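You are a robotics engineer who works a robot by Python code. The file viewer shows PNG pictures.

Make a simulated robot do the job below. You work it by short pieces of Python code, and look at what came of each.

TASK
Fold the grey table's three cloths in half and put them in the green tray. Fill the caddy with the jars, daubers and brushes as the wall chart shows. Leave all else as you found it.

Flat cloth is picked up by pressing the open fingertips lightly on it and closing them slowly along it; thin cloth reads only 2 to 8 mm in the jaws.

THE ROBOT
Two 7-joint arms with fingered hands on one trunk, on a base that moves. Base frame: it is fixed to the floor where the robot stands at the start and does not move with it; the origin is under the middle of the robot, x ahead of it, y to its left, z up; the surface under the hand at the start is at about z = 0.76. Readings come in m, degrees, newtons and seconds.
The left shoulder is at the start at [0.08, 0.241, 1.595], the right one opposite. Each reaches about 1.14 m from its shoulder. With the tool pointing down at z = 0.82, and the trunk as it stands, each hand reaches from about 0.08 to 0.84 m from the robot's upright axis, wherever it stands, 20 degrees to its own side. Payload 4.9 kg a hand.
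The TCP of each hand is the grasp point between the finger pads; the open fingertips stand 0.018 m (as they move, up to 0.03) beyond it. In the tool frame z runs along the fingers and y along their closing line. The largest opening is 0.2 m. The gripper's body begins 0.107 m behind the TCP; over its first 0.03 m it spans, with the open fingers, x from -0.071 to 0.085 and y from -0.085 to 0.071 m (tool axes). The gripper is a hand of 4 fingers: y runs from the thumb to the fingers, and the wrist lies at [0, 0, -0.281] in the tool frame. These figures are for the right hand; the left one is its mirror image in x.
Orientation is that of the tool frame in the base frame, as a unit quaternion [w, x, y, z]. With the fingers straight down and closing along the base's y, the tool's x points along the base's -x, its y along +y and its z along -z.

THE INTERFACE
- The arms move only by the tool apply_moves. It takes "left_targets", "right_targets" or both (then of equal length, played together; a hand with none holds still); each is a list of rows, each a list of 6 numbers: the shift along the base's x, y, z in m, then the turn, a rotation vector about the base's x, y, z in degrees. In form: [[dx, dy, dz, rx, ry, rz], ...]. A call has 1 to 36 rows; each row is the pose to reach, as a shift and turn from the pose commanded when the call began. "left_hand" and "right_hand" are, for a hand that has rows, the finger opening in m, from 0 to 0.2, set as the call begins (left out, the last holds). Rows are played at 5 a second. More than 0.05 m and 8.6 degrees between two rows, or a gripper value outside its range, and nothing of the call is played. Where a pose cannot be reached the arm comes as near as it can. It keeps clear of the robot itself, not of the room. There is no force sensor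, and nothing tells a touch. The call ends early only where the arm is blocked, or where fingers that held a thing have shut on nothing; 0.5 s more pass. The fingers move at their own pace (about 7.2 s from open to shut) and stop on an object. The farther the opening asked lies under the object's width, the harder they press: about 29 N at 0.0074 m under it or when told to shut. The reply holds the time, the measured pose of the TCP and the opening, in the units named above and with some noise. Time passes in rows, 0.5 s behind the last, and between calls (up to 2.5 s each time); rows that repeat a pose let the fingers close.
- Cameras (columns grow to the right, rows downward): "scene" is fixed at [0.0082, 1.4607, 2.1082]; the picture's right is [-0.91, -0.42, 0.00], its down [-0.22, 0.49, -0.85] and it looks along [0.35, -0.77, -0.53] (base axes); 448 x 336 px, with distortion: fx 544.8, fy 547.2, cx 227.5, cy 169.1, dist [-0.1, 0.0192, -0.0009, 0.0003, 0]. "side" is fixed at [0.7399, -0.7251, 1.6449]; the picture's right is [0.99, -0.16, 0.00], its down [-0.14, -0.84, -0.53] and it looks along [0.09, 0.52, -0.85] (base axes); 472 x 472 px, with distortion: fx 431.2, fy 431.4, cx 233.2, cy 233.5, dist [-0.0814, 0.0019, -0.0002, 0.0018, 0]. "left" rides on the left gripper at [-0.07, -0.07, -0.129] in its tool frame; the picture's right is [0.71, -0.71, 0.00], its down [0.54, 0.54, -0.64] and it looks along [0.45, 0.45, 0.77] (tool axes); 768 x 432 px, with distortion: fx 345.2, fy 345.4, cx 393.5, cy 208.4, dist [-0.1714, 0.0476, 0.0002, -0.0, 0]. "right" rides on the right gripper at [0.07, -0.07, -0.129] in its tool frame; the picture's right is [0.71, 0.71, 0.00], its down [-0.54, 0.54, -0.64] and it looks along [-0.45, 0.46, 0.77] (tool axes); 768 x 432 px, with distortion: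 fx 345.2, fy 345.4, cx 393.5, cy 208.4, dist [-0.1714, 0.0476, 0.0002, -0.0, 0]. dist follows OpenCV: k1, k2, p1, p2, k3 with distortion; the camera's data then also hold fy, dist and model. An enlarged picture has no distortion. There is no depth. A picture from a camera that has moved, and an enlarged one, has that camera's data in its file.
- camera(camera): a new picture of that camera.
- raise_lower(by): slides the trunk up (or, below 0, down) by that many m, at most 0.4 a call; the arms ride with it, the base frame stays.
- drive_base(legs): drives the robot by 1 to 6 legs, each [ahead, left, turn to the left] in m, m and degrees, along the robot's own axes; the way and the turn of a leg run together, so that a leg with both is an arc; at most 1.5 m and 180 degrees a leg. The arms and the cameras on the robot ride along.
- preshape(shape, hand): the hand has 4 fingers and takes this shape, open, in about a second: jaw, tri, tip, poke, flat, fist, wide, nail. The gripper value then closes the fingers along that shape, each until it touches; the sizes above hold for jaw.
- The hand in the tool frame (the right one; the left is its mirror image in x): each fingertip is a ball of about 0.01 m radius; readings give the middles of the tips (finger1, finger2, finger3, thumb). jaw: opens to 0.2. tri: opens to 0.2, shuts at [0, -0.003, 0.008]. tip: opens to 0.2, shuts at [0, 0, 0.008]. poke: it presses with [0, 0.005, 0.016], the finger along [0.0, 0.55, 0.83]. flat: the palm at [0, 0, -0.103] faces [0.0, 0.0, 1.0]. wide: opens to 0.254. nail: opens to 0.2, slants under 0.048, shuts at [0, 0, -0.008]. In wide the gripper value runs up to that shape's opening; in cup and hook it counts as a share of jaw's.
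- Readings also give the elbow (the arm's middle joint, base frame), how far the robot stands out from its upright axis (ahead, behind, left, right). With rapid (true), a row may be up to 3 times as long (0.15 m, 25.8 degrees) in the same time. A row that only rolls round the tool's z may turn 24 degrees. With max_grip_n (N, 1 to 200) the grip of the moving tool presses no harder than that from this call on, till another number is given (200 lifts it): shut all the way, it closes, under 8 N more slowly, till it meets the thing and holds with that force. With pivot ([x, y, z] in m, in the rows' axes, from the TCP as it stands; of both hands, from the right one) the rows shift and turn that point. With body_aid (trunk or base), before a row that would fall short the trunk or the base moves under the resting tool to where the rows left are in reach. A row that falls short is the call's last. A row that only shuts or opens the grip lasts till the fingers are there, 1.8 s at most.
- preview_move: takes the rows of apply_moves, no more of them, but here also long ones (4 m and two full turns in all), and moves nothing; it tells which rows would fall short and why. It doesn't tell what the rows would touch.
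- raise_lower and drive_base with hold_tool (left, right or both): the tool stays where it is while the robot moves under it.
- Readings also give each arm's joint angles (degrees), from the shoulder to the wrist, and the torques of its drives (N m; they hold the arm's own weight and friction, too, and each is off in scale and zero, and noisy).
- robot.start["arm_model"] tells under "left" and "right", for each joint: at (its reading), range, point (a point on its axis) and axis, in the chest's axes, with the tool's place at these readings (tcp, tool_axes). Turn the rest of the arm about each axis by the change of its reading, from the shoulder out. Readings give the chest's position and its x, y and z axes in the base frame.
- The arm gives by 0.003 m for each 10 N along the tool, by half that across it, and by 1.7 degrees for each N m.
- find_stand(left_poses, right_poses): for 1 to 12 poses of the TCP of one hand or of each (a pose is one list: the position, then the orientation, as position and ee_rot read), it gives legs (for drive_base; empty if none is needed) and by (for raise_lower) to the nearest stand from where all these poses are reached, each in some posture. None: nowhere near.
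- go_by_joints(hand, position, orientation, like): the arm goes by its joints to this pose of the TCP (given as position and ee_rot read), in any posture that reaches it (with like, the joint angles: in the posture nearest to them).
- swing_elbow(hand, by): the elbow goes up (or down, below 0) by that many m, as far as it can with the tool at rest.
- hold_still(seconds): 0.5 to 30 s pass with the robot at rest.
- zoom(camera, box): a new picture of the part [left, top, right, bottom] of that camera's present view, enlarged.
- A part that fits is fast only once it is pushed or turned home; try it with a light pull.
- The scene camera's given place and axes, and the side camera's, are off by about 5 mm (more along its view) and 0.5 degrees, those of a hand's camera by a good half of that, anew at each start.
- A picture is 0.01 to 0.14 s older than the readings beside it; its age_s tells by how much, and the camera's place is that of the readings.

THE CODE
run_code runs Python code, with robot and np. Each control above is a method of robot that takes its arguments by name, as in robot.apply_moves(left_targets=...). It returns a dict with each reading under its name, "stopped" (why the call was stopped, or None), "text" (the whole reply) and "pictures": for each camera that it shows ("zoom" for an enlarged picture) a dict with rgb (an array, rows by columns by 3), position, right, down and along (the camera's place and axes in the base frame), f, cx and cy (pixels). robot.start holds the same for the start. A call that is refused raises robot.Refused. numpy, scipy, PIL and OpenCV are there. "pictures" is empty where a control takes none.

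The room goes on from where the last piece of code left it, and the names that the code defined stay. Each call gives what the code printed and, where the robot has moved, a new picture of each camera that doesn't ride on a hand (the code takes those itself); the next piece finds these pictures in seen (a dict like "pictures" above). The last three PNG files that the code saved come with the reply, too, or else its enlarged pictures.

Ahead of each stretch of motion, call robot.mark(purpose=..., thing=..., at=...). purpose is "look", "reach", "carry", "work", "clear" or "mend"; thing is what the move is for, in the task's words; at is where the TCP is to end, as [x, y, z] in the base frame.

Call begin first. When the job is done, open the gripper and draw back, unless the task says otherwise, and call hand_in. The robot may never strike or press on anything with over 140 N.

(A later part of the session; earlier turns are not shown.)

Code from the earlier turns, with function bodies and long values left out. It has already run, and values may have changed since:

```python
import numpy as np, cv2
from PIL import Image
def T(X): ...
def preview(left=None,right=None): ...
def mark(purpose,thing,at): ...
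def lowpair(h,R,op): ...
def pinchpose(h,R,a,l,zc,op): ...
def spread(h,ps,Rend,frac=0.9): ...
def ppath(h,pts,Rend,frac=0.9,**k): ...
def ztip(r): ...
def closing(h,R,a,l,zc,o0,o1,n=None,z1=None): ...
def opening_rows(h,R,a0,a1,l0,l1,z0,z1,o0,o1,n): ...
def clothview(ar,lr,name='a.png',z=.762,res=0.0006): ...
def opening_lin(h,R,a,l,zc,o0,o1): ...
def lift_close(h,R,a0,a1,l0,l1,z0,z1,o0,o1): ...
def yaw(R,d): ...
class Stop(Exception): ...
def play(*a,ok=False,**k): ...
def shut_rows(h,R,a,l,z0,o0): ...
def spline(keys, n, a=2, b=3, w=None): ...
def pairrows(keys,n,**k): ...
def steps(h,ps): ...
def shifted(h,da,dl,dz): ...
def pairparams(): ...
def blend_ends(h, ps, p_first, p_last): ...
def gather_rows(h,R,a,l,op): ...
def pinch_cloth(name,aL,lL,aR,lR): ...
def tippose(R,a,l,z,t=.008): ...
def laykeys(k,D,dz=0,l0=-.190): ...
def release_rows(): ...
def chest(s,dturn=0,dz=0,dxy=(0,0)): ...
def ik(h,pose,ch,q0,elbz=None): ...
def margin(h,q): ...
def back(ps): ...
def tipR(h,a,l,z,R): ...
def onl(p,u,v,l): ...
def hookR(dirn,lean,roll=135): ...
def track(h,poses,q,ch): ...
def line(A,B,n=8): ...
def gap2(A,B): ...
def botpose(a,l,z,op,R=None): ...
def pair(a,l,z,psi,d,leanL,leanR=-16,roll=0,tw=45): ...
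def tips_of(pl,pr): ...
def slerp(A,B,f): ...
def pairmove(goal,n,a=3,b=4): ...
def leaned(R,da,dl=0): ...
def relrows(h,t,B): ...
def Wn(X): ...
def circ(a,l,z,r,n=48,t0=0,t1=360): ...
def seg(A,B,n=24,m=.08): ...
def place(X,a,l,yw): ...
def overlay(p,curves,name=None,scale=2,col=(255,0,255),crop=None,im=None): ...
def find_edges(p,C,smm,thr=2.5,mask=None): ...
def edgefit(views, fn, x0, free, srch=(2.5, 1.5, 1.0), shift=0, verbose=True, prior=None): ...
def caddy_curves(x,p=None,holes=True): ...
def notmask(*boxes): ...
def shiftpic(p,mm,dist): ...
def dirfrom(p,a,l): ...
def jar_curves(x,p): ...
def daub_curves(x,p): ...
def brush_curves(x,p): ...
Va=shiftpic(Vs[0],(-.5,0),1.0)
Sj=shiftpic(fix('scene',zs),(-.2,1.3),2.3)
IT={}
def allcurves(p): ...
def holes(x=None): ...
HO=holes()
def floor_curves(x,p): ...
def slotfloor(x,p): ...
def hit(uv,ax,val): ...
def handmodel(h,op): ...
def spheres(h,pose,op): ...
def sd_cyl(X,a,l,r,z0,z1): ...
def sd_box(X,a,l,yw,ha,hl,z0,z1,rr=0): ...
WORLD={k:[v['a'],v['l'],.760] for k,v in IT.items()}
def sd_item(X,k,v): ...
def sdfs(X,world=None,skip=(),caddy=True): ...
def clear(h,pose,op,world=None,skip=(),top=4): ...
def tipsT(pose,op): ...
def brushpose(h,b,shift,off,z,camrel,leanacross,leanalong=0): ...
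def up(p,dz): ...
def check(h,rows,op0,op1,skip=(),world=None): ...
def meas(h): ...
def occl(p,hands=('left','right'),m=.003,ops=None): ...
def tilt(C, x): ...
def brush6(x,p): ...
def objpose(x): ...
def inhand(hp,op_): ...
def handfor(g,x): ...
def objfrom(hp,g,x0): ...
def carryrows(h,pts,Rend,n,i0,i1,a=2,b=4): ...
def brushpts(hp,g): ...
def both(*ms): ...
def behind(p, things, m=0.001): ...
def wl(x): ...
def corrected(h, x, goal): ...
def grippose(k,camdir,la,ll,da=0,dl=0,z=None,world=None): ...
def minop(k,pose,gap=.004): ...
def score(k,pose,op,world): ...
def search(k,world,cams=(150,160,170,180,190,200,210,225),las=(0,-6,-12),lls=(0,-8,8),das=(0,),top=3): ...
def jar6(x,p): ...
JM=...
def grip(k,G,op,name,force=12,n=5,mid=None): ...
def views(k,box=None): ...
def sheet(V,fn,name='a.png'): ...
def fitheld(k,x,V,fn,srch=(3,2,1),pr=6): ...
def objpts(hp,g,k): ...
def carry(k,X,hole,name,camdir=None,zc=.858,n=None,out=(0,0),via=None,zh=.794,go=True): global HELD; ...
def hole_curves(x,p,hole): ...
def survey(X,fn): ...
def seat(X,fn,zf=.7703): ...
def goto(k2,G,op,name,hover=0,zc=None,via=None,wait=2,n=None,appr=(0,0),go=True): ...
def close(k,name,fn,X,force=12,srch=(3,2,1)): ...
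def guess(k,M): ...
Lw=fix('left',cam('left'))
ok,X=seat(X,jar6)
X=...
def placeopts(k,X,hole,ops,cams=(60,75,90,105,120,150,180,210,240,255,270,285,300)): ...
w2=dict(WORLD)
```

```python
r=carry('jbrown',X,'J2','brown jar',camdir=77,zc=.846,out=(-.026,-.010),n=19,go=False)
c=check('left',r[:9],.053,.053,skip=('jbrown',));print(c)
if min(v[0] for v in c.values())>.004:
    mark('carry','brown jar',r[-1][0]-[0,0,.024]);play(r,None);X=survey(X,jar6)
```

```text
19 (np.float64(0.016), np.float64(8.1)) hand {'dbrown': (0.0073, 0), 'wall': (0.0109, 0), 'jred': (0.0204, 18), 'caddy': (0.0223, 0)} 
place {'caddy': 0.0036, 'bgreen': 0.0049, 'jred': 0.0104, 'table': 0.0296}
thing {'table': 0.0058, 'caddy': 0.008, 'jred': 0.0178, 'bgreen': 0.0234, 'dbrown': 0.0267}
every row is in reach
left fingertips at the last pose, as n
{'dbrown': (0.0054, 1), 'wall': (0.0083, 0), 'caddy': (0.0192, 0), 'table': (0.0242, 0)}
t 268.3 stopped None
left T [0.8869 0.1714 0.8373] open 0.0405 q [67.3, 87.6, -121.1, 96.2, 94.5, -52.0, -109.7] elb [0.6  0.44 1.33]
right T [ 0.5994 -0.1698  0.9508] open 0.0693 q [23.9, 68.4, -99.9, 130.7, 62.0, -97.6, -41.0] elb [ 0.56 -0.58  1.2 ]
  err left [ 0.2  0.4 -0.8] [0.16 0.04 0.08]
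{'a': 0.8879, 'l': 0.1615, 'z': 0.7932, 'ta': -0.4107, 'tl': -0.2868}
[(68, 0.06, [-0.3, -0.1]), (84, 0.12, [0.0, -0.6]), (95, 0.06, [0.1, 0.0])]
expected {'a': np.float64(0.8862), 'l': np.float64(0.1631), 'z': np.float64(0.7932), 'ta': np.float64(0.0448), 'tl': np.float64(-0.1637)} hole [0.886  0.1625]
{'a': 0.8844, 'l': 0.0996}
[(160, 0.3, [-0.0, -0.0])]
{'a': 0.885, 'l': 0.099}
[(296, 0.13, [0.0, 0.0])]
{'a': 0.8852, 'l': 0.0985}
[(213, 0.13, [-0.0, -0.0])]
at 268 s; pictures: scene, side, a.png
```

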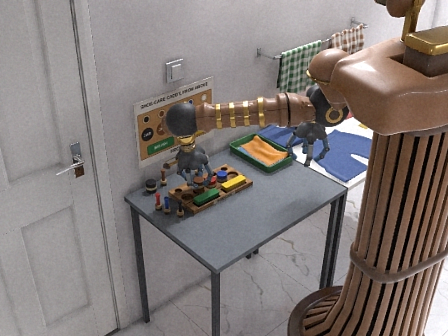

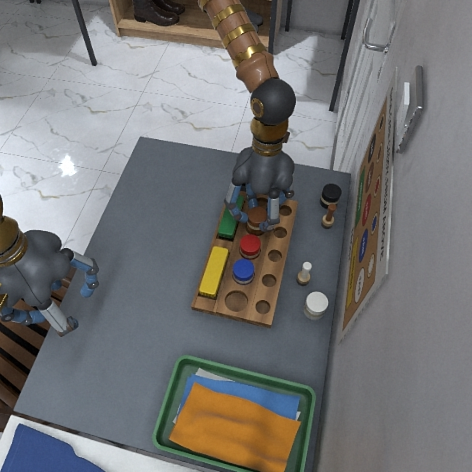

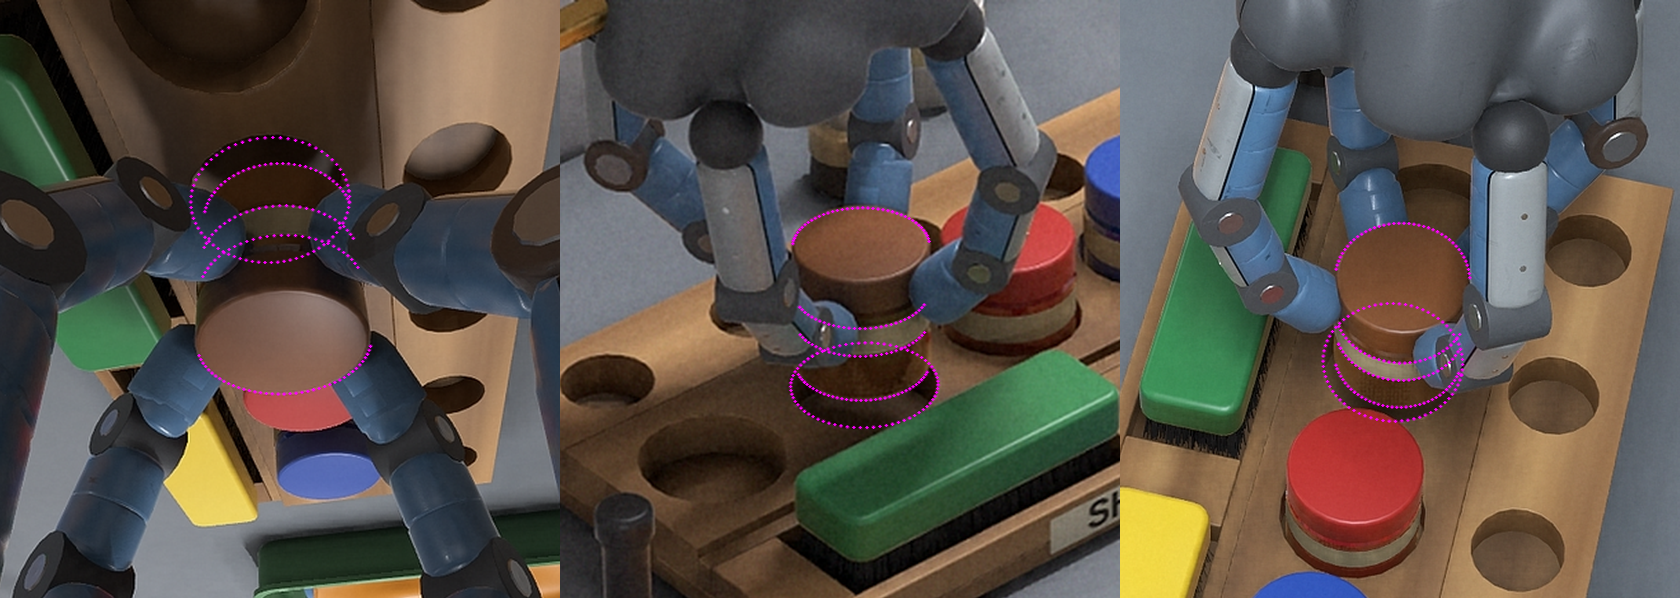

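```python
ok,X=seat(X,jar6)
if ok:
    GB=grippose('jblack',178,-15,0,-.011,0,z=.798);print(clear('left',GB,.069))
    r=goto('jblack',GB,.069,'black jar',appr=(-.012,0),n=20,wait=2,go=False)
    print(check('left',r,.041,.069,skip=('jbrown',)))
```

```text
t 269.6 stopped None
left T [0.885  0.1721 0.8152] open 0.0403 q [66.7, 86.0, -122.5, 94.2, 94.6, -50.9, -111.0] elb [0.61 0.44 1.32]
right T [ 0.5993 -0.1698  0.9508] open 0.0693 q [23.8, 68.4, -99.8, 130.8, 62.0, -97.7, -41.0] elb [ 0.56 -0.58  1.2 ]
  err left [-0.1  0.   0. ] [-0.08  0.26  0.12]
{'a': 0.8855, 'l': 0.1618, 'z': 0.7714, 'ta': 0.3917, 'tl': 0.2485}
[(48, 0.1, [-0.3, -0.1]), (53, 0.09, [-0.1, -0.4]), (58, 0.07, [-0.0, 0.1])]
seated True
{'jblack': 0.0036, 'wall': 0.0057, 'dbrown': 0.0084, 'caddy': 0.0128}
20 (np.float64(0.019), np.float64(8.0)) {'bgreen': (0.0015, 0.0), 'jblack': (0.0033, 18.3), 'jbrown': (0.0038, 0.0), 'caddy': (0.0049, 0.0), 'wall': (0.0057, 19.7)}
every row is in reach
left fingertips at the last pose, as n
{'jblack': (0.0034, 20), 'caddy': (0.0052, 1), 'wall': (0.0057, 21), 'bgreen': (0.0058, 2)}
at 270 s; pictures: scene, side, a.png
```

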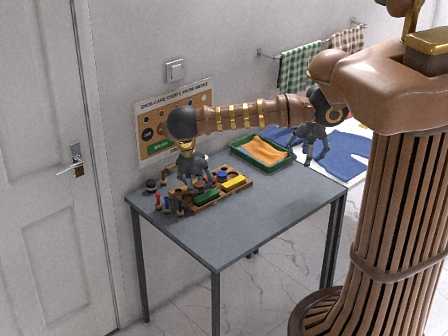

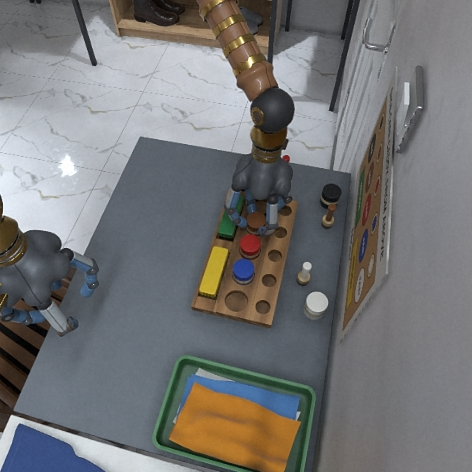

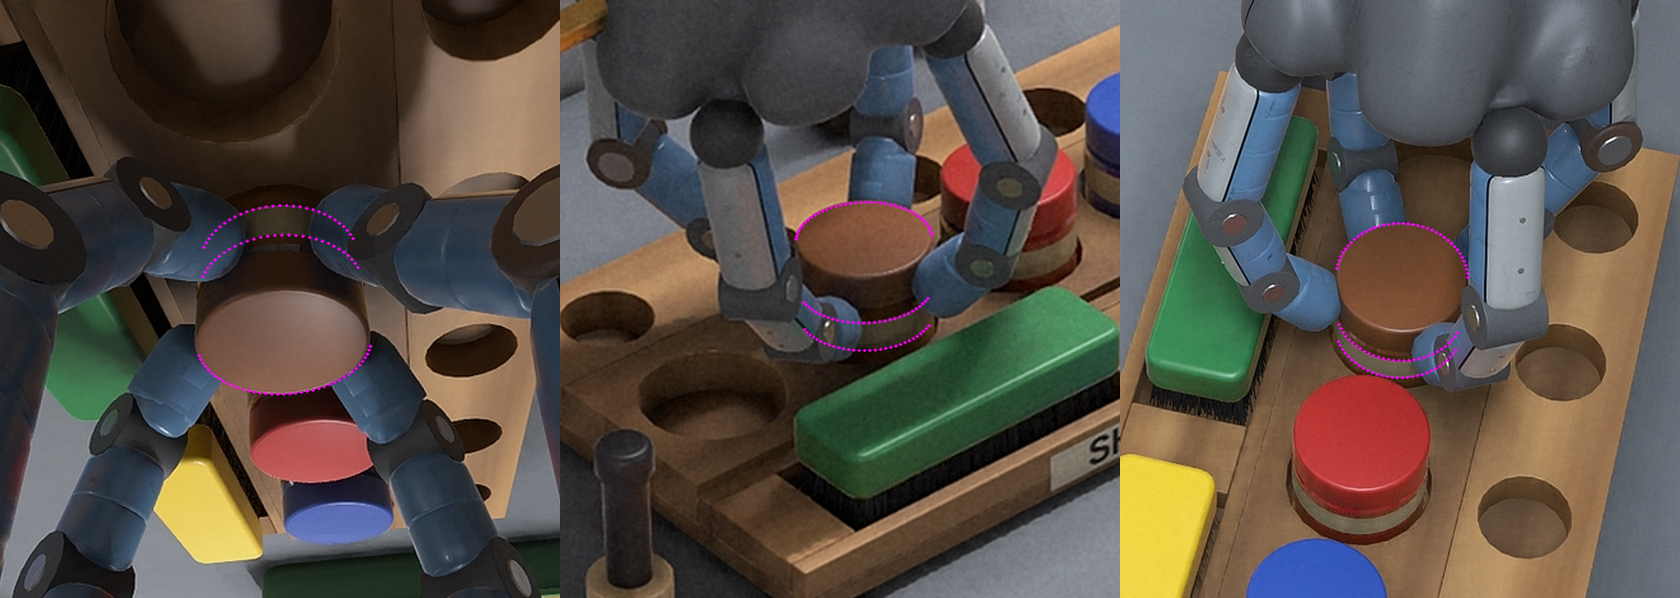

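```python
mark('reach','black jar',GB[0]);play(r,None,lh=.069)
X=close('jblack','black jar',jar6,guess('jblack',JM),srch=(4,3,2,1))
placeopts('jblack',X,'J1',(.066,.074),cams=(75,90,100,110,120,135,150,165,180,195))
```

```text
t 275.3 stopped None
left T [1.0344 0.2929 0.8051] open 0.0682 q [61.4, 85.4, -124.6, 75.6, 84.5, -42.2, -13.5] elb [0.63 0.41 1.31]
right T [ 0.5994 -0.1699  0.9508] open 0.0693 q [23.9, 68.3, -100.1, 130.7, 61.8, -97.5, -41.1] elb [ 0.56 -0.58  1.2 ]
  err left [ 0.3 -0.  -0.6] [-0.14  0.09 -0.28]
t 277.6 stopped None
left T [1.0343 0.2931 0.8052] open 0.0376 q [61.4, 85.5, -124.7, 75.7, 84.4, -42.1, -13.5] elb [0.63 0.41 1.31]
   tips [[-0.0198, 0.0001, 0.0069], [-0.0001, 0.0335, 0.0075], [0.038, -0.0001, 0.0078], [0.0, -0.024, 0.0076]] 
   tq [-0.07, 35.19, 12.17, -1.89, -0.25, 0.74, -0.12] tipz [0.7949 0.8039 0.8047 0.7936]
right T [ 0.5993 -0.1698  0.9508] open 0.0693 q [23.9, 68.3, -100.1, 130.7, 61.8, -97.5, -41.1] elb [ 0.56 -0.58  1.2 ]
   tips [[0.0439, 0.0014, 0.0082], [-0.0002, 0.0437, 0.0077], [-0.0435, -0.0012, 0.0081], [-0.0006, -0.0439, 0.0074]] 
   tq [0.53, 33.67, 11.79, 7.09, -0.16, -0.12, 0.12] tipz [0.94   0.9402 0.9453 0.9465]
  err left [ 0.2  0.2 -0.5] [-0.14  0.09 -0.28]
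{'a': 1.0471, 'l': 0.2932, 'z': 0.7607, 'ta': -0.9549, 'tl': 0.1936}
[(54, 0.16, [0.5, -0.1]), (52, 0.26, [0.1, -0.5]), (56, 0.1, [-0.0, 0.0])]
75 [{'caddy': 0.0042, 'bgreen': 0.0045}, {'bgreen': 0.0023, 'caddy': 0.0036}]
90 [{'dblack': -0.0043, 'caddy': 0.0043}, {'dblack': -0.0057, 'caddy': 0.0047}]
100 [{'dblack': 0.0014, 'caddy': 0.0037}, {'dblack': 0.0015, 'caddy': 0.0037}]
110 [{'caddy': 0.005, 'jbrown': 0.0073}, {'jbrown': 0.0056, 'caddy': 0.0062}]
120 [{'jbrown': 0.0008, 'dblue': 0.0039}, {'jbrown': -0.0015, 'dblue': 0.0033}]
135 [{'bgreen': -0.0089, 'jbrown': -0.0065}, {'jbrown': -0.0094, 'bgreen': -0.009}]
150 [{'bgreen': -0.0138, 'jbrown': -0.0087}, {'bgreen': -0.0175, 'jbrown': -0.0094}]
165 [{'bgreen': -0.0135, 'jbrown': -0.0043}, {'bgreen': -0.0142, 'jbrown': -0.0063}]
180 [{'bgreen': -0.0089, 'caddy': 0.0038}, {'bgreen': -0.0104, 'jbrown': 0.0038}]
195 [{'bgreen': -0.0009, 'caddy': 0.0037}, {'bgreen': -0.002, 'caddy': 0.003}]
at 278 s; pictures: scene, side, b.png
```

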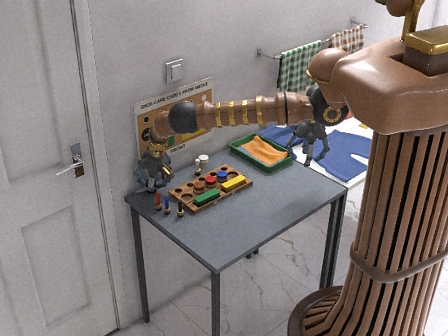

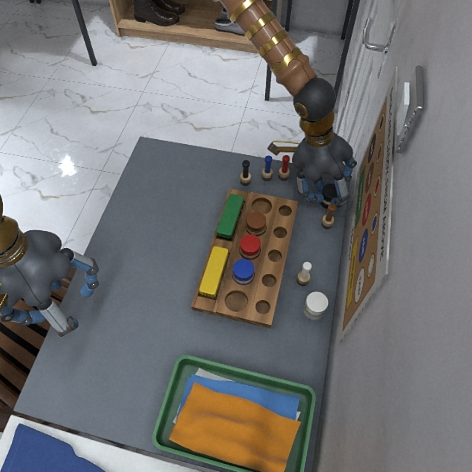

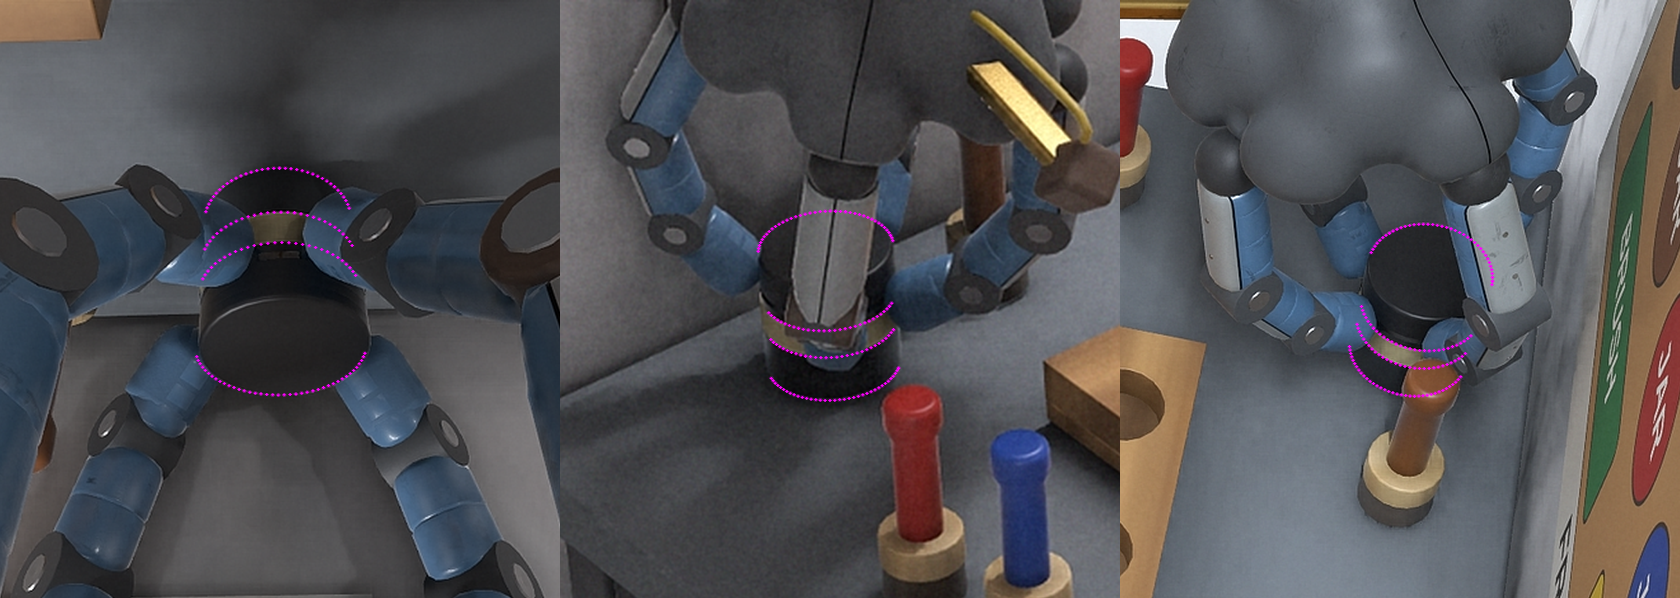

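```python
def placeopts(k,X,hole,ops,cams):
    g=inhand(meas('left'),objpose(X))
    for cd in cams:
        goal=dict(a=HO[hole][0],l=HO[hole][1],z=.7705,yaw=0);H=handfor(g,goal);c=T(H[1].apply([-1,-1,0]));goal['yaw']=(cd-np.degrees(np.arctan2(c[1],c[0]))+180)%360-180
        H=handfor(g,goal);out=[]
        for op in ops:
            c={}
            for dz in np.arange(0,.06,.008):
                for n_,v in clear('left',up(H,dz),op,skip=(k,),top=4).items(): c[n_]=min(c.get(n_,9),v)
            out.append(dict(sorted(c.items(),key=lambda kv:kv[1])[:3]))
        print(cd,out)
placeopts('jblack',X,'J1',(.035,.066),cams=(66,72,78,104,108,112,116,198,204,210,216))
```

```text
66 [{'caddy': 0.0066, 'dblue': 0.0087, 'jbrown': 0.0136}, {'dblue': 0.0034, 'bgreen': 0.0035, 'caddy': 0.0044}]
72 [{'caddy': 0.0066, 'dblue': 0.0131, 'dblack': 0.0141}, {'bgreen': 0.0042, 'caddy': 0.0044, 'dblue': 0.0093}]
78 [{'caddy': 0.0066, 'dblack': 0.0074, 'bgreen': 0.0147}, {'dblack': 0.0037, 'caddy': 0.0044, 'bgreen': 0.0051}]
104 [{'caddy': 0.0066, 'dblack': 0.0072, 'jbrown': 0.0176}, {'caddy': 0.0042, 'dblack': 0.0057, 'jbrown': 0.0114}]
108 [{'caddy': 0.0066, 'dblack': 0.0114, 'bgreen': 0.015}, {'caddy': 0.0048, 'jbrown': 0.0086, 'dblack': 0.0108}]
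112 [{'caddy': 0.0066, 'bgreen': 0.0123, 'jbrown': 0.0135}, {'caddy': 0.0056, 'jbrown': 0.006, 'bgreen': 0.0108}]
116 [{'caddy': 0.0066, 'bgreen': 0.0095, 'jbrown': 0.0116}, {'jbrown': 0.0034, 'caddy': 0.0063, 'bgreen': 0.0074}]
198 [{'jbrown': 0.0015, 'bgreen': 0.0017, 'caddy': 0.0066}, {'bgreen': 0.0006, 'jbrown': 0.0019, 'caddy': 0.0039}]
204 [{'jbrown': -0.0046, 'bgreen': -0.0009, 'caddy': 0.0066}, {'bgreen': -0.0039, 'jbrown': -0.0038, 'caddy': 0.0039}]
210 [{'jbrown': -0.0103, 'bgreen': -0.002, 'caddy': 0.0066}, {'jbrown': -0.0098, 'bgreen': -0.009, 'caddy': 0.0039}]
216 [{'jbrown': -0.0118, 'bgreen': -0.0019, 'caddy': 0.0066}, {'jbrown': -0.016, 'bgreen': -0.0137, 'caddy': 0.0039}]
at 278 s; pictures: none, as the robot has not moved
```

```python
r=carry('jblack',X,'J1','black jar',camdir=109,zc=.846,out=(-.026,.004),n=16,go=False)
c=check('left',r[:8],.056,.056,skip=('jblack',));c2=check('left',r[8:],.03,.03,skip=('jblack',));print(c,c2)
if min(v[0] for v in list(c.values())+list(c2.values()))>.004:
    mark('carry','black jar',r[-1][0]-[0,0,.024]);play(r,None);X=survey(X,jar6)
```

```text
16 (np.float64(0.021), np.float64(7.3)) hand {'dbrown': (0.0121, 0), 'wall': (0.0128, 0), 'jbrown': (0.0219, 15), 'bgreen': (0.0221, 15)} 
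place {'caddy': 0.0043, 'jbrown': 0.01, 'dblack': 0.0117, 'bgreen': 0.0129}
thing {'table': 0.0068, 'caddy': 0.008, 'jbrown': 0.0182, 'bgreen': 0.0232, 'wall': 0.0276}
every row is in reach
left fingertips at the last pose, as n
{'dbrown': (0.0087, 1), 'wall': (0.0092, 0), 'caddy': (0.0185, 0), 'table': (0.0243, 0)} {'bgreen': (0.0237, 7), 'jbrown': (0.0239, 7), 'dblack': (0.0283, 7), 'caddy': (0.0306, 7)}
t 281.3 stopped None
left T [0.8821 0.2378 0.8389] open 0.0374 q [75.3, 88.9, -122.4, 98.2, 93.4, -46.2, -84.1] elb [0.55 0.48 1.34]
right T [ 0.5994 -0.1698  0.9508] open 0.0693 q [23.8, 68.5, -99.5, 130.9, 62.3, -97.8, -41.0] elb [ 0.56 -0.58  1.2 ]
  err left [-0.3  0.2  0.1] [-0.22  0.01  0.13]
{'a': 0.8887, 'l': 0.2256, 'z': 0.7944, 'ta': 0.3702, 'tl': 0.5465}
[(46, 0.09, [-0.0, -0.2]), (53, 0.16, [0.0, -0.6]), (103, 0.04, [0.0, 0.0])]
expected {'a': np.float64(0.8868), 'l': np.float64(0.2264), 'z': np.float64(0.7942), 'ta': np.float64(0.0128), 'tl': np.float64(0.2247)} hole [0.887  0.2264]
{'a': 0.884, 'l': 0.0996}
[(214, 0.39, [-0.0, -0.0])]
{'a': 0.8851, 'l': 0.099}
[(200, 0.11, [-0.0, -0.0])]
{'a': 0.8853, 'l': 0.0984}
[(166, 0.14, [-0.0, 0.0])]
at 281 s; pictures: scene, side, a.png
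```

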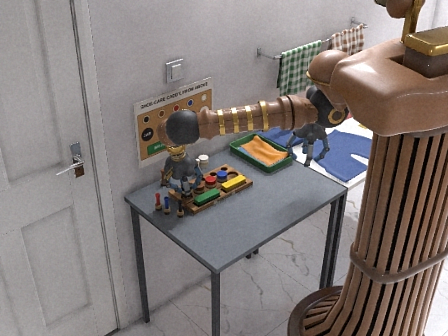

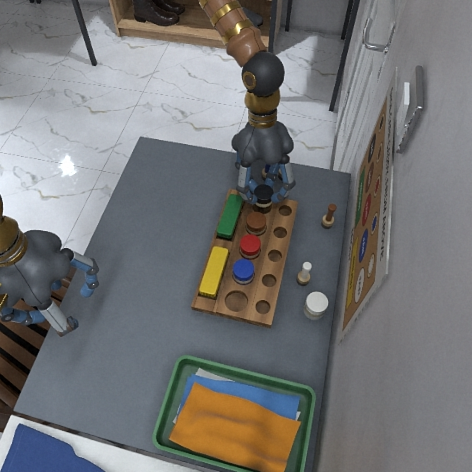

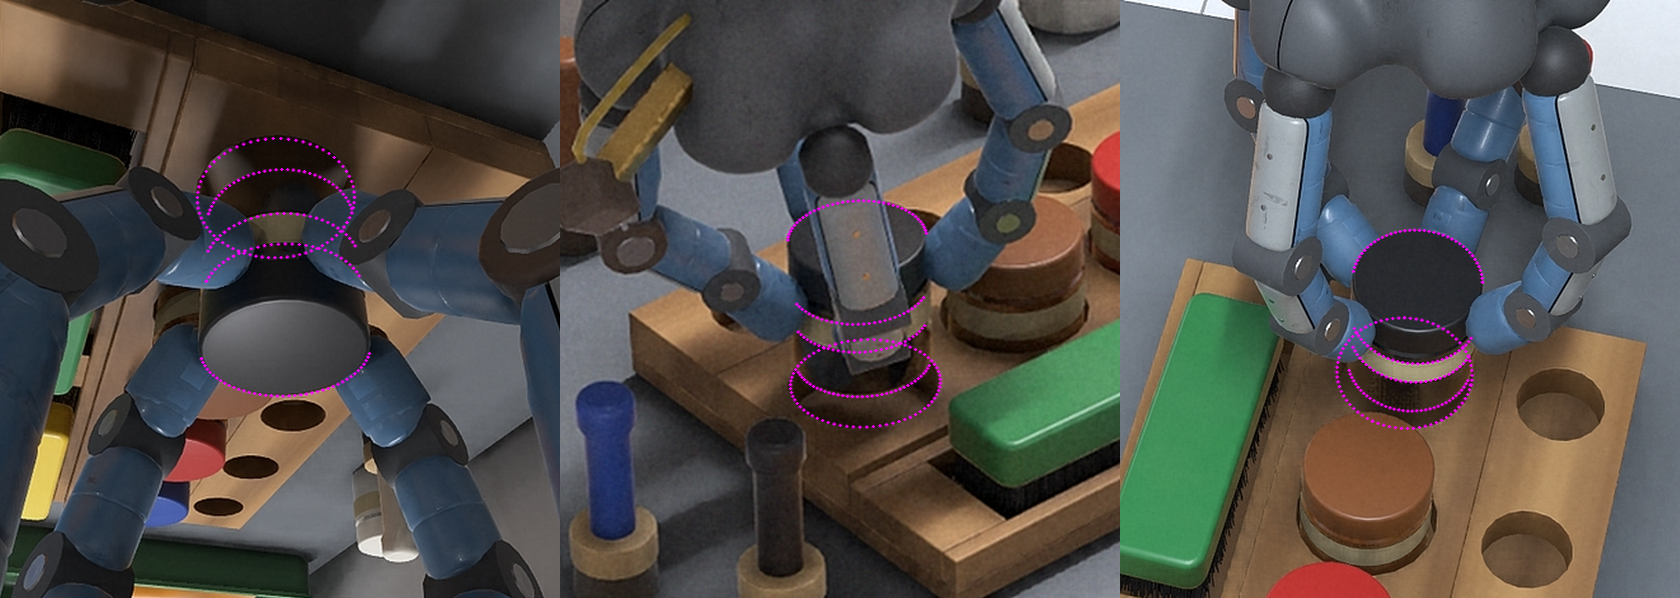

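```python
ok,X=seat(X,jar6)
if ok:
    GB=grippose('jwhite',180,-16,0,-.014,0,z=.7975);print(clear('left',GB,.072),tipsT(GB,.072).round(3))
    r=goto('jwhite',GB,.072,'white jar',appr=(-.012,0),n=18,wait=2,zc=.885,go=False)
    print(check('left',r,.038,.072,skip=('jblack',)))
```

```text
t 282.7 stopped None
left T [0.8805 0.2384 0.8145] open 0.0374 q [74.5, 87.0, -124.4, 96.4, 91.6, -44.3, -83.9] elb [0.56 0.48 1.32]
right T [ 0.5993 -0.1701  0.9505] open 0.0693 q [23.9, 68.3, -100.0, 130.7, 61.9, -97.6, -41.1] elb [ 0.56 -0.58  1.2 ]
  err left [ 0.   0.3 -0.2] [-0.26  0.03  0.07]
{'a': 0.8874, 'l': 0.2262, 'z': 0.7702, 'ta': 0.0912, 'tl': 0.5507}
[(38, 0.12, [-0.1, -0.3]), (20, 0.08, [0.0, -0.4]), (71, 0.05, [0.0, 0.0])]
seated True
{'jwhite': 0.0038, 'wall': 0.005, 'dwhite': 0.0096, 'caddy': 0.0146} [[ 1.067  0.03   0.806]
 [ 1.067 -0.035  0.806]
 [ 1.004 -0.035  0.789]
 [ 1.004  0.03   0.789]]
18 (np.float64(0.029), np.float64(6.8)) {'jblack': (0.0034, 0.0), 'jwhite': (0.0036, 16.7), 'wall': (0.005, 17.7), 'caddy': (0.0076, 0.0), 'jbrown': (0.0084, 0.0)}
every row is in reach
left fingertips at the last pose, as n
{'jwhite': (0.0036, 18), 'caddy': (0.0047, 1), 'wall': (0.005, 19), 'dwhite': (0.0096, 19)}
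at 283 s; pictures: scene, side, a.png
```

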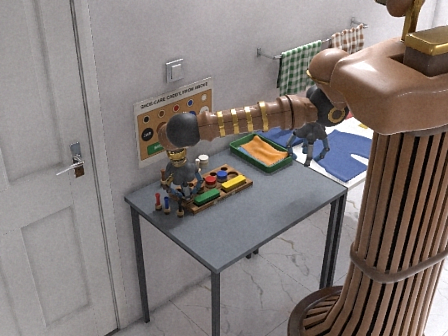

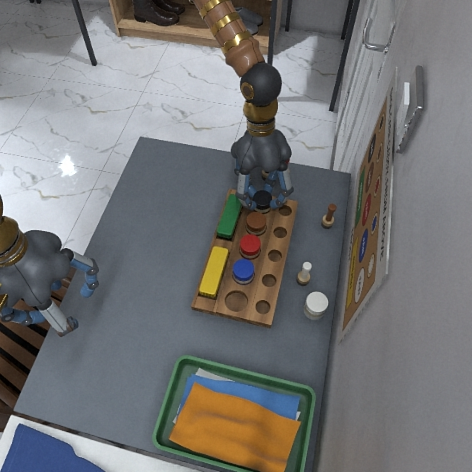

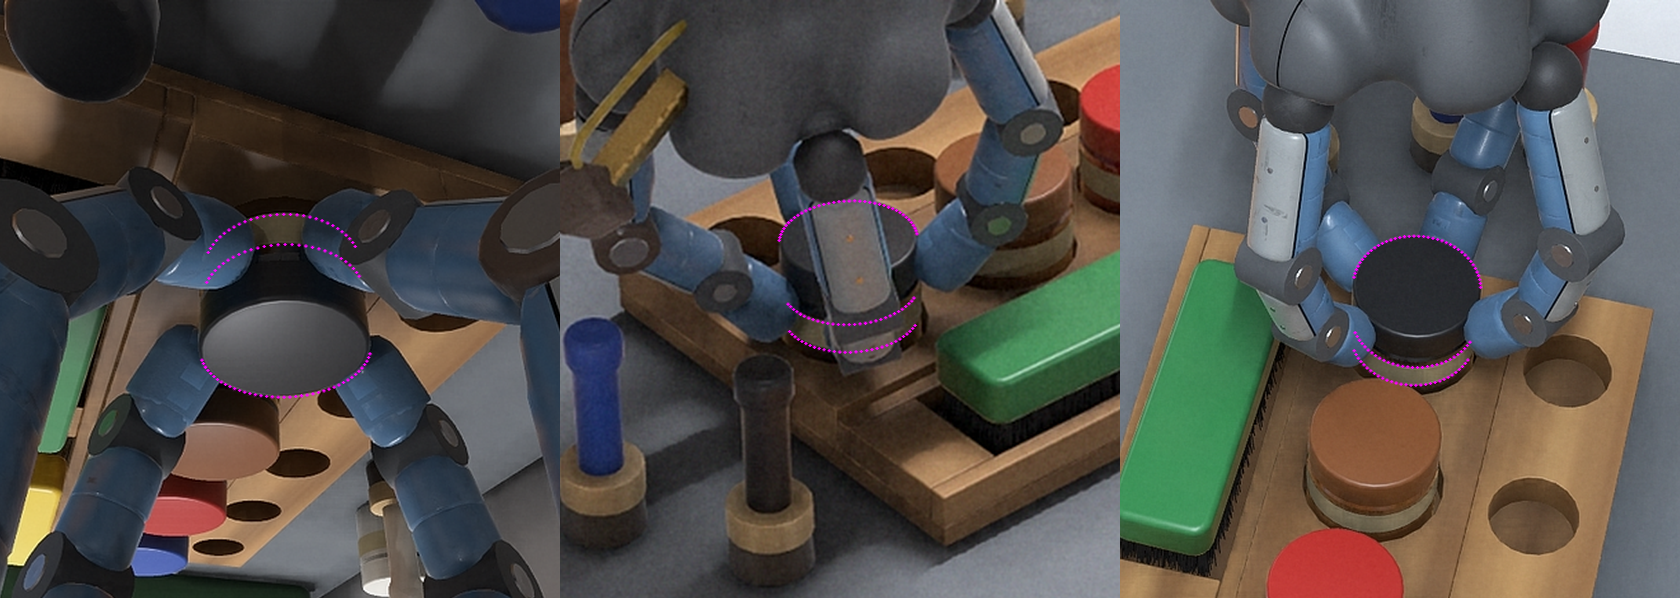

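```python
mark('reach','white jar',GB[0]);play([r[0]]+r,None,lh=.072)
X=close('jwhite','white jar',jar6,guess('jwhite',JM),srch=(4,3,2,1))
placeopts('jwhite',X,'J5',(.03,.069),cams=(160,170,180,240,248,256,264,272,280,290))
```

```text
t 288.2 stopped None
left T [ 1.0335 -0.0018  0.8047] open 0.0724 q [41.2, 81.1, -117.9, 81.5, 67.6, -53.2, 20.8] elb [0.72 0.28 1.28]
right T [ 0.5993 -0.1699  0.9508] open 0.0693 q [23.6, 68.4, -99.6, 130.8, 62.2, -97.9, -40.8] elb [ 0.57 -0.58  1.2 ]
  err left [-0.1  0.2 -0.5] [-0.18  0.05 -0.13]
t 290.9 stopped None
left T [ 1.0332 -0.0017  0.8047] open 0.0344 q [41.3, 81.1, -117.9, 81.6, 67.5, -53.2, 20.8] elb [0.72 0.28 1.28]
   tips [[-0.0171, 0.0004, 0.0069], [0.0, 0.0381, 0.0071], [0.0402, -0.0009, 0.0086], [0.001, -0.018, 0.0078]] 
   tq [0.08, 33.75, 13.3, 0.2, -0.44, 0.43, -0.16] tipz [0.7949 0.8054 0.804  0.7939]
right T [ 0.5994 -0.1698  0.9508] open 0.0693 q [23.6, 68.4, -99.6, 130.8, 62.2, -97.9, -40.8] elb [ 0.57 -0.58  1.2 ]
   tips [[0.0439, 0.0014, 0.0082], [-0.0002, 0.0437, 0.0077], [-0.0435, -0.0012, 0.0081], [-0.0006, -0.0439, 0.0074]] 
   tq [0.13, 32.99, 11.7, 6.96, -0.15, -0.09, 0.19] tipz [0.94   0.9402 0.9453 0.9465]
  err left [-0.3  0.4 -0.5] [-0.18  0.05 -0.13]
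{'a': 1.0508, 'l': -0.0016, 'z': 0.7612, 'ta': 0.8063, 'tl': 0.4092}
[(43, 0.1, [0.1, -0.1]), (53, 0.11, [0.0, -0.1]), (43, 0.34, [0.1, 0.1])]
160 [{'byellow': -0.0037, 'caddy': 0.0049, 'jblue': 0.0083}, {'byellow': -0.0018, 'caddy': 0.0011, 'jblue': 0.0056}]
170 [{'byellow': 0.0015, 'caddy': 0.0049, 'jblue': 0.009}, {'byellow': -0.0091, 'caddy': 0.0017, 'jblue': 0.006}]
180 [{'byellow': -0.0021, 'caddy': 0.0049, 'jblue': 0.0072}, {'byellow': -0.0136, 'jblue': 0.0006, 'caddy': 0.0038}]
240 [{'caddy': 0.005, 'byellow': 0.0128, 'jblue': 0.0173}, {'caddy': 0.0055, 'jblue': 0.0075, 'byellow': 0.011}]
248 [{'caddy': 0.005, 'byellow': 0.0184, 'jblue': 0.021}, {'caddy': 0.004, 'jblue': 0.0124, 'byellow': 0.0146}]
256 [{'caddy': 0.005, 'byellow': 0.0195, 'jblue': 0.0249}, {'caddy': 0.0021, 'byellow': 0.0117, 'jblue': 0.0176}]
264 [{'caddy': 0.0049, 'byellow': 0.0188, 'jblue': 0.0288}, {'caddy': 0.0039, 'byellow': 0.0094, 'jblue': 0.0225}]
272 [{'caddy': 0.0049, 'byellow': 0.0184, 'jblue': 0.0302}, {'caddy': 0.0044, 'byellow': 0.0076, 'jblue': 0.0242}]
280 [{'caddy': 0.0049, 'byellow': 0.0184, 'jblue': 0.0261}, {'caddy': 0.0017, 'byellow': 0.0064, 'jblue': 0.0193}]
290 [{'caddy': 0.0049, 'byellow': 0.0189, 'jblue': 0.021}, {'caddy': 0.0009, 'byellow': 0.0057, 'jblue': 0.0127}]
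at 291 s; pictures: scene, side, b.png
```

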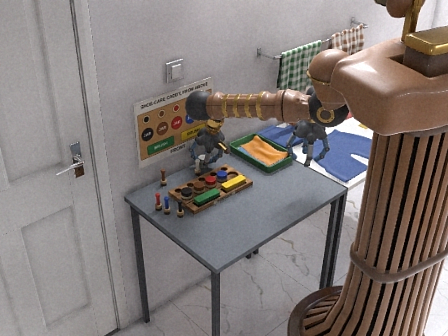

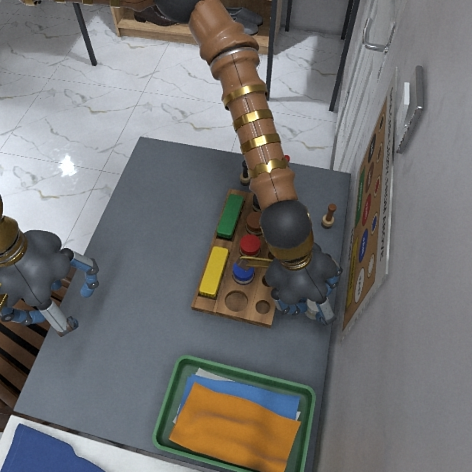

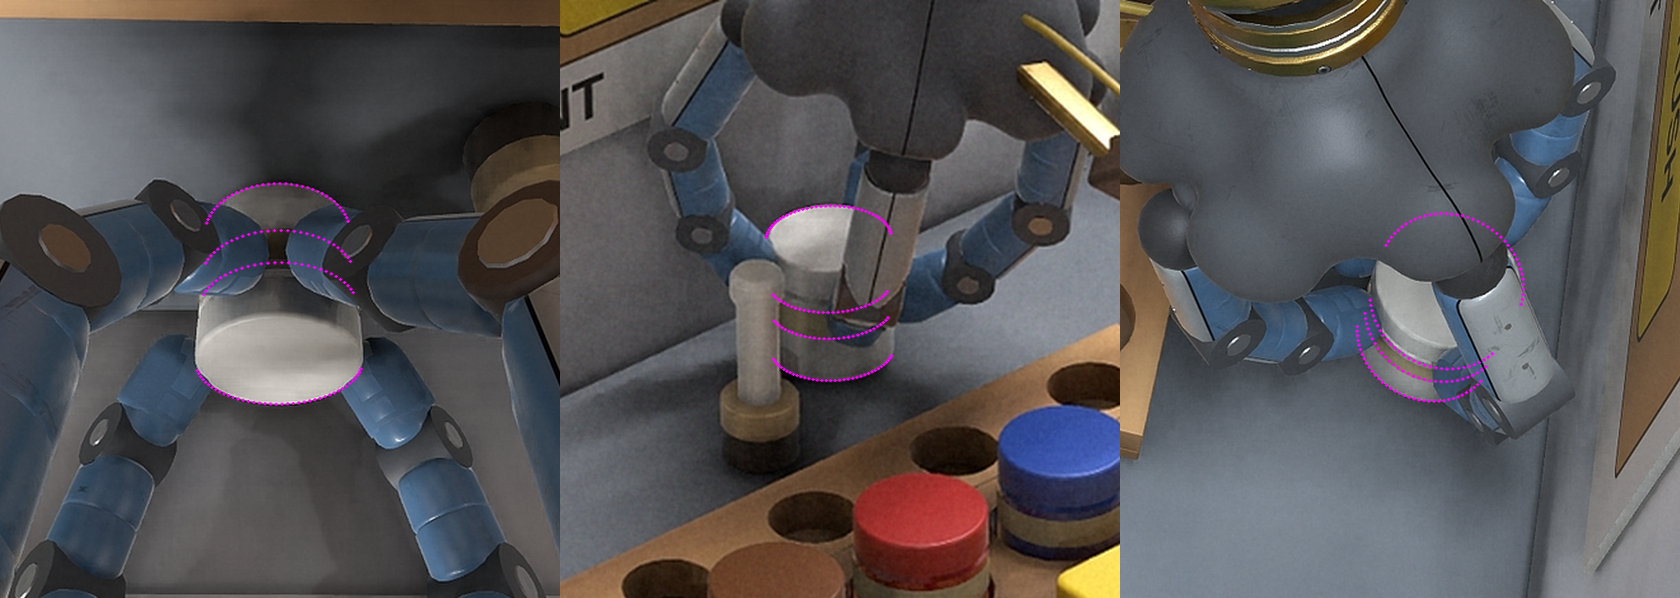

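```python
r=carry('jwhite',X,'J5','white jar',camdir=241,zc=.840,out=(-.022,-.012),n=16,go=False)
c=check('left',r[:8],.06,.06,skip=('jwhite',));c2=check('left',r[:8],.016,.016,skip=('jwhite',));print(c,c2)
if min(v[0] for v in list(c.values())+list(c2.values()))>.004:
    mark('carry','white jar',r[-1][0]-[0,0,.024]);play(r,None,tips=True);X=survey(X,jar6)
```

```text
16 (np.float64(0.021), np.float64(6.4)) hand {'wall': (0.0134, 0), 'dwhite': (0.016, 0), 'byellow': (0.0198, 15), 'table': (0.0255, 0)} 
place {'caddy': 0.003, 'byellow': 0.0109, 'jblue': 0.0125, 'table': 0.0281}
thing {'table': 0.0072, 'caddy': 0.008, 'jblue': 0.0174, 'wall': 0.0226, 'byellow': 0.023}
every row is in reach
left fingertips at the last pose, as n
{'wall': (0.0082, 0), 'dwhite': (0.0134, 0), 'caddy': (0.0198, 0), 'table': (0.023, 0)} {'dwhite': (0.0184, 0), 'wall': (0.0199, 0), 'table': (0.0273, 0), 'caddy': (0.0337, 0)}
t 294.5 stopped None
left T [ 0.8741 -0.0448  0.8365] open 0.0335 q [37.6, 79.7, -114.6, 99.8, 64.2, -81.6, 98.9] elb [0.73 0.25 1.27]
   tips [[-0.0175, 0.0002, 0.0082], [0.0005, 0.0379, 0.0068], [0.0403, 0.0008, 0.0067], [0.001, -0.018, 0.0078]] 
   tq [0.37, 29.42, 13.54, 2.63, -0.39, -0.27, -0.18] tipz [0.825  0.8376 0.8387 0.8257]
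right T [ 0.5993 -0.1702  0.9507] open 0.0693 q [23.6, 68.4, -99.7, 130.7, 62.1, -97.8, -40.9] elb [ 0.56 -0.58  1.2 ]
   tips [[0.0439, 0.0014, 0.0082], [-0.0002, 0.0437, 0.0077], [-0.0435, -0.0012, 0.0081], [-0.0006, -0.0439, 0.0074]] 
   tq [0.7, 32.98, 11.75, 6.59, -0.11, -0.03, 0.24] tipz [0.9399 0.9401 0.9452 0.9464]
  err left [-0.6  0.5 -0.7] [ 0.14  0.19 -0.13]
{'a': 0.8815, 'l': -0.0285, 'z': 0.7932, 'ta': 0.3951, 'tl': -1.9513}
[(42, 0.1, [0.1, -0.0]), (107, 0.08, [0.0, -0.0]), (7, 0.04, [0.0, 0.0])]
expected {'a': np.float64(0.8824), 'l': np.float64(-0.0286), 'z': np.float64(0.7933), 'ta': np.float64(0.1902), 'tl': np.float64(-0.1421)} hole [ 0.8831 -0.0292]
{'a': 0.8846, 'l': 0.0984}
[(153, 0.19, [-0.0, -0.0])]
{'a': 0.885, 'l': 0.0988}
[(181, 0.1, [-0.0, -0.0])]
{'a': 0.8853, 'l': 0.0985}
[(106, 0.19, [-0.0, 0.0])]
at 295 s; pictures: scene, side, a.png
```

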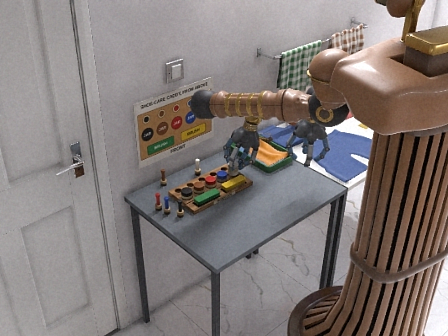

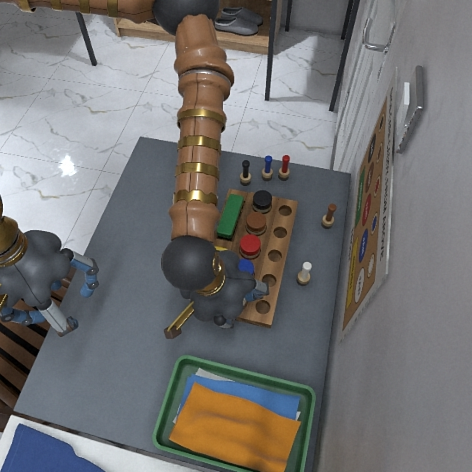

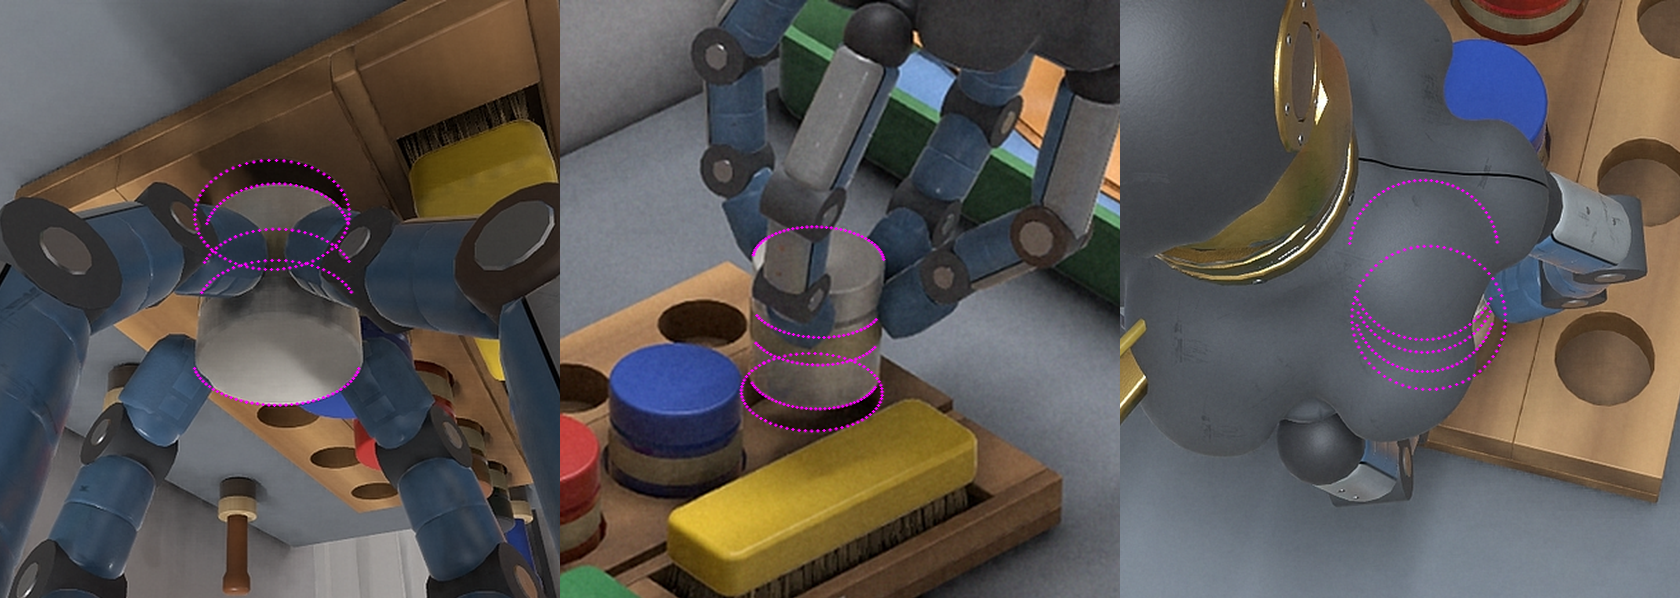

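```python
ok,X=seat(X,jar6)
def daub6(x,p):
    d=dirfrom(p,x['a'],x['l']);a,l,z=x['a'],x['l'],x['z'];u=np.array([-np.sin(np.radians(d)),np.cos(np.radians(d)),0]);o=np.array([a,l,z])
    return [tilt(C,x) for C in (circ(a,l,z+x['h']-.002,x['r'],24,d-88,d+88),circ(a,l,z+.001,x['rb'],24,d+110,d+250),circ(a,l,z+x['b0'],x['rh'],24,d+115,d+245),
        circ(a,l,z+x['hh'],x['rh'],10,d+50,d+88),circ(a,l,z+x['hh'],x['rh'],10,d-88,d-50),seg(o+u*x['rs']+[0,0,.030],o+u*x['rs']+[0,0,.062],20),seg(o-u*x['rs']+[0,0,.030],o-u*x['rs']+[0,0,.062],20))]
x=dict(IT['dred']);x.update(b0=.015,rs=.007,ta=0,tl=0,yaw=0)
DM=edgefit([(Lw,occl(Lw) if False else (lambda uv,X:uv[:,1]<100),1),(Sj,None,1),(Va,None,1)],daub6,x,['a','l','h','r','rb','rh','hh','b0','rs'],srch=(2,1.5,1),shift=.3)
i1=overlay(Va,daub6(DM,Va))[100:400,350:560];i2=overlay(Sj,daub6(DM,Sj))[300:600,220:430];i3=overlay(Lw,daub6(DM,Lw),None,1.5)[0:300,500:710]
Image.fromarray(np.hstack([i1,i2,i3])).resize((1260,600),Image.LANCZOS).save('b.png')
for k,cs in (('dwhite',(180,200,225)),('dbrown',(180,)),('dblack',(135,150,180,200,225)),('dblue',(135,150,180,200,225)),('dred',(135,150,180,200,225))):
    for cd in cs:
        for la,da in (((0,0),) if k!='dbrown' else ((-15,-.005),(-18,-.005),(-20,-.004),(-22,-.003),(-24,0))):
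            p=grippose(k,cd,la,0,da,z=.818);op=minop(k,p,.003);print(k,cd,la,da,round(op,3),score(k,p,op,WORLD)[1])
```

```text
t 295.8 stopped None
left T [ 0.8752 -0.0446  0.8145] open 0.0331 q [38.0, 78.3, -115.9, 98.7, 62.3, -78.9, 99.1] elb [0.72 0.25 1.26]
right T [ 0.5993 -0.1701  0.9508] open 0.0693 q [23.6, 68.4, -99.7, 130.7, 62.1, -97.8, -40.9] elb [ 0.57 -0.58  1.2 ]
  err left [-0.8  0.3 -0.2] [-0.03 -0.1  -0.06]
{'a': 0.883, 'l': -0.0292, 'z': 0.7708, 'ta': -0.4003, 'tl': -0.3756}
[(26, 0.07, [0.0, 0.0]), (64, 0.14, [0.0, 0.0]), (1, 0.14, [0.0, 0.0])]
seated True
{'a': 0.9216, 'l': 0.3476, 'h': 0.0793, 'r': 0.0087, 'rb': 0.0133, 'rh': 0.0136, 'hh': 0.0262, 'b0': 0.0155, 'rs': 0.0073}
[(96, 0.13, [0.4, -0.4]), (132, 0.14, [0.1, -0.1]), (132, 0.11, [0.2, 0.8])]
dwhite 180 0 0 0.026 {'wall': 0.0186, 'caddy': 0.034, 'table': 0.048}
dwhite 200 0 0 0.026 {'wall': 0.0066, 'caddy': 0.031, 'table': 0.048}
dwhite 225 0 0 0.026 {'wall': 0.0009, 'caddy': 0.0298, 'table': 0.048}
dbrown 180 -15 -0.005 0.032 {'wall': 0.0029, 'table': 0.0432, 'caddy': 0.0456}
dbrown 180 -18 -0.005 0.032 {'wall': 0.0064, 'table': 0.0423, 'caddy': 0.0436}
dbrown 180 -20 -0.004 0.032 {'wall': 0.0078, 'table': 0.0417, 'caddy': 0.043}
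dbrown 180 -22 -0.003 0.03 {'wall': 0.01, 'table': 0.0414, 'caddy': 0.0431}
dbrown 180 -24 0 0.026 {'wall': 0.0104, 'table': 0.0414, 'caddy': 0.0456}
dblack 135 0 0 0.026 {'dblue': 0.0069, 'caddy': 0.0331, 'bgreen': 0.0361}
dblack 150 0 0 0.026 {'dblue': -0.0023, 'jblack': 0.0318, 'caddy': 0.0333}
dblack 180 0 0 0.026 {'dblue': -0.0006, 'jblack': 0.0287, 'caddy': 0.0344}
dblack 200 0 0 0.026 {'dblue': 0.0129, 'caddy': 0.0342, 'jblack': 0.0355}
dblack 225 0 0 0.026 {'dblue': 0.0069, 'caddy': 0.0331, 'bgreen': 0.0361}
dblue 135 0 0 0.026 {'dred': -0.0098, 'dblack': 0.0069, 'jblack': 0.0359}
dblue 150 0 0 0.026 {'dred': -0.0116, 'dblack': -0.0023, 'jblack': 0.037}
dblue 180 0 0 0.026 {'dblack': -0.0006, 'dred': 0.0002, 'table': 0.048}
dblue 200 0 0 0.026 {'dred': 0.0071, 'dblack': 0.0129, 'jblack': 0.0432}
dblue 225 0 0 0.026 {'dred': -0.0098, 'dblack': 0.0098, 'jblack': 0.0359}
dred 135 0 0 0.026 {'dblue': -0.0098, 'dblack': 0.0409, 'table': 0.048}
dred 150 0 0 0.026 {'dblue': -0.0116, 'dblack': 0.0345, 'table': 0.048}
dred 180 0 0 0.026 {'dblue': 0.0002, 'dblack': 0.0408, 'table': 0.048}
dred 200 0 0 0.026 {'dblue': 0.0069, 'table': 0.048, 'jblack': 0.0512}
dred 225 0 0 0.026 {'dblue': -0.0058, 'dblack': 0.04, 'table': 0.048}
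at 296 s; pictures: scene, side, a.png, b.png
```

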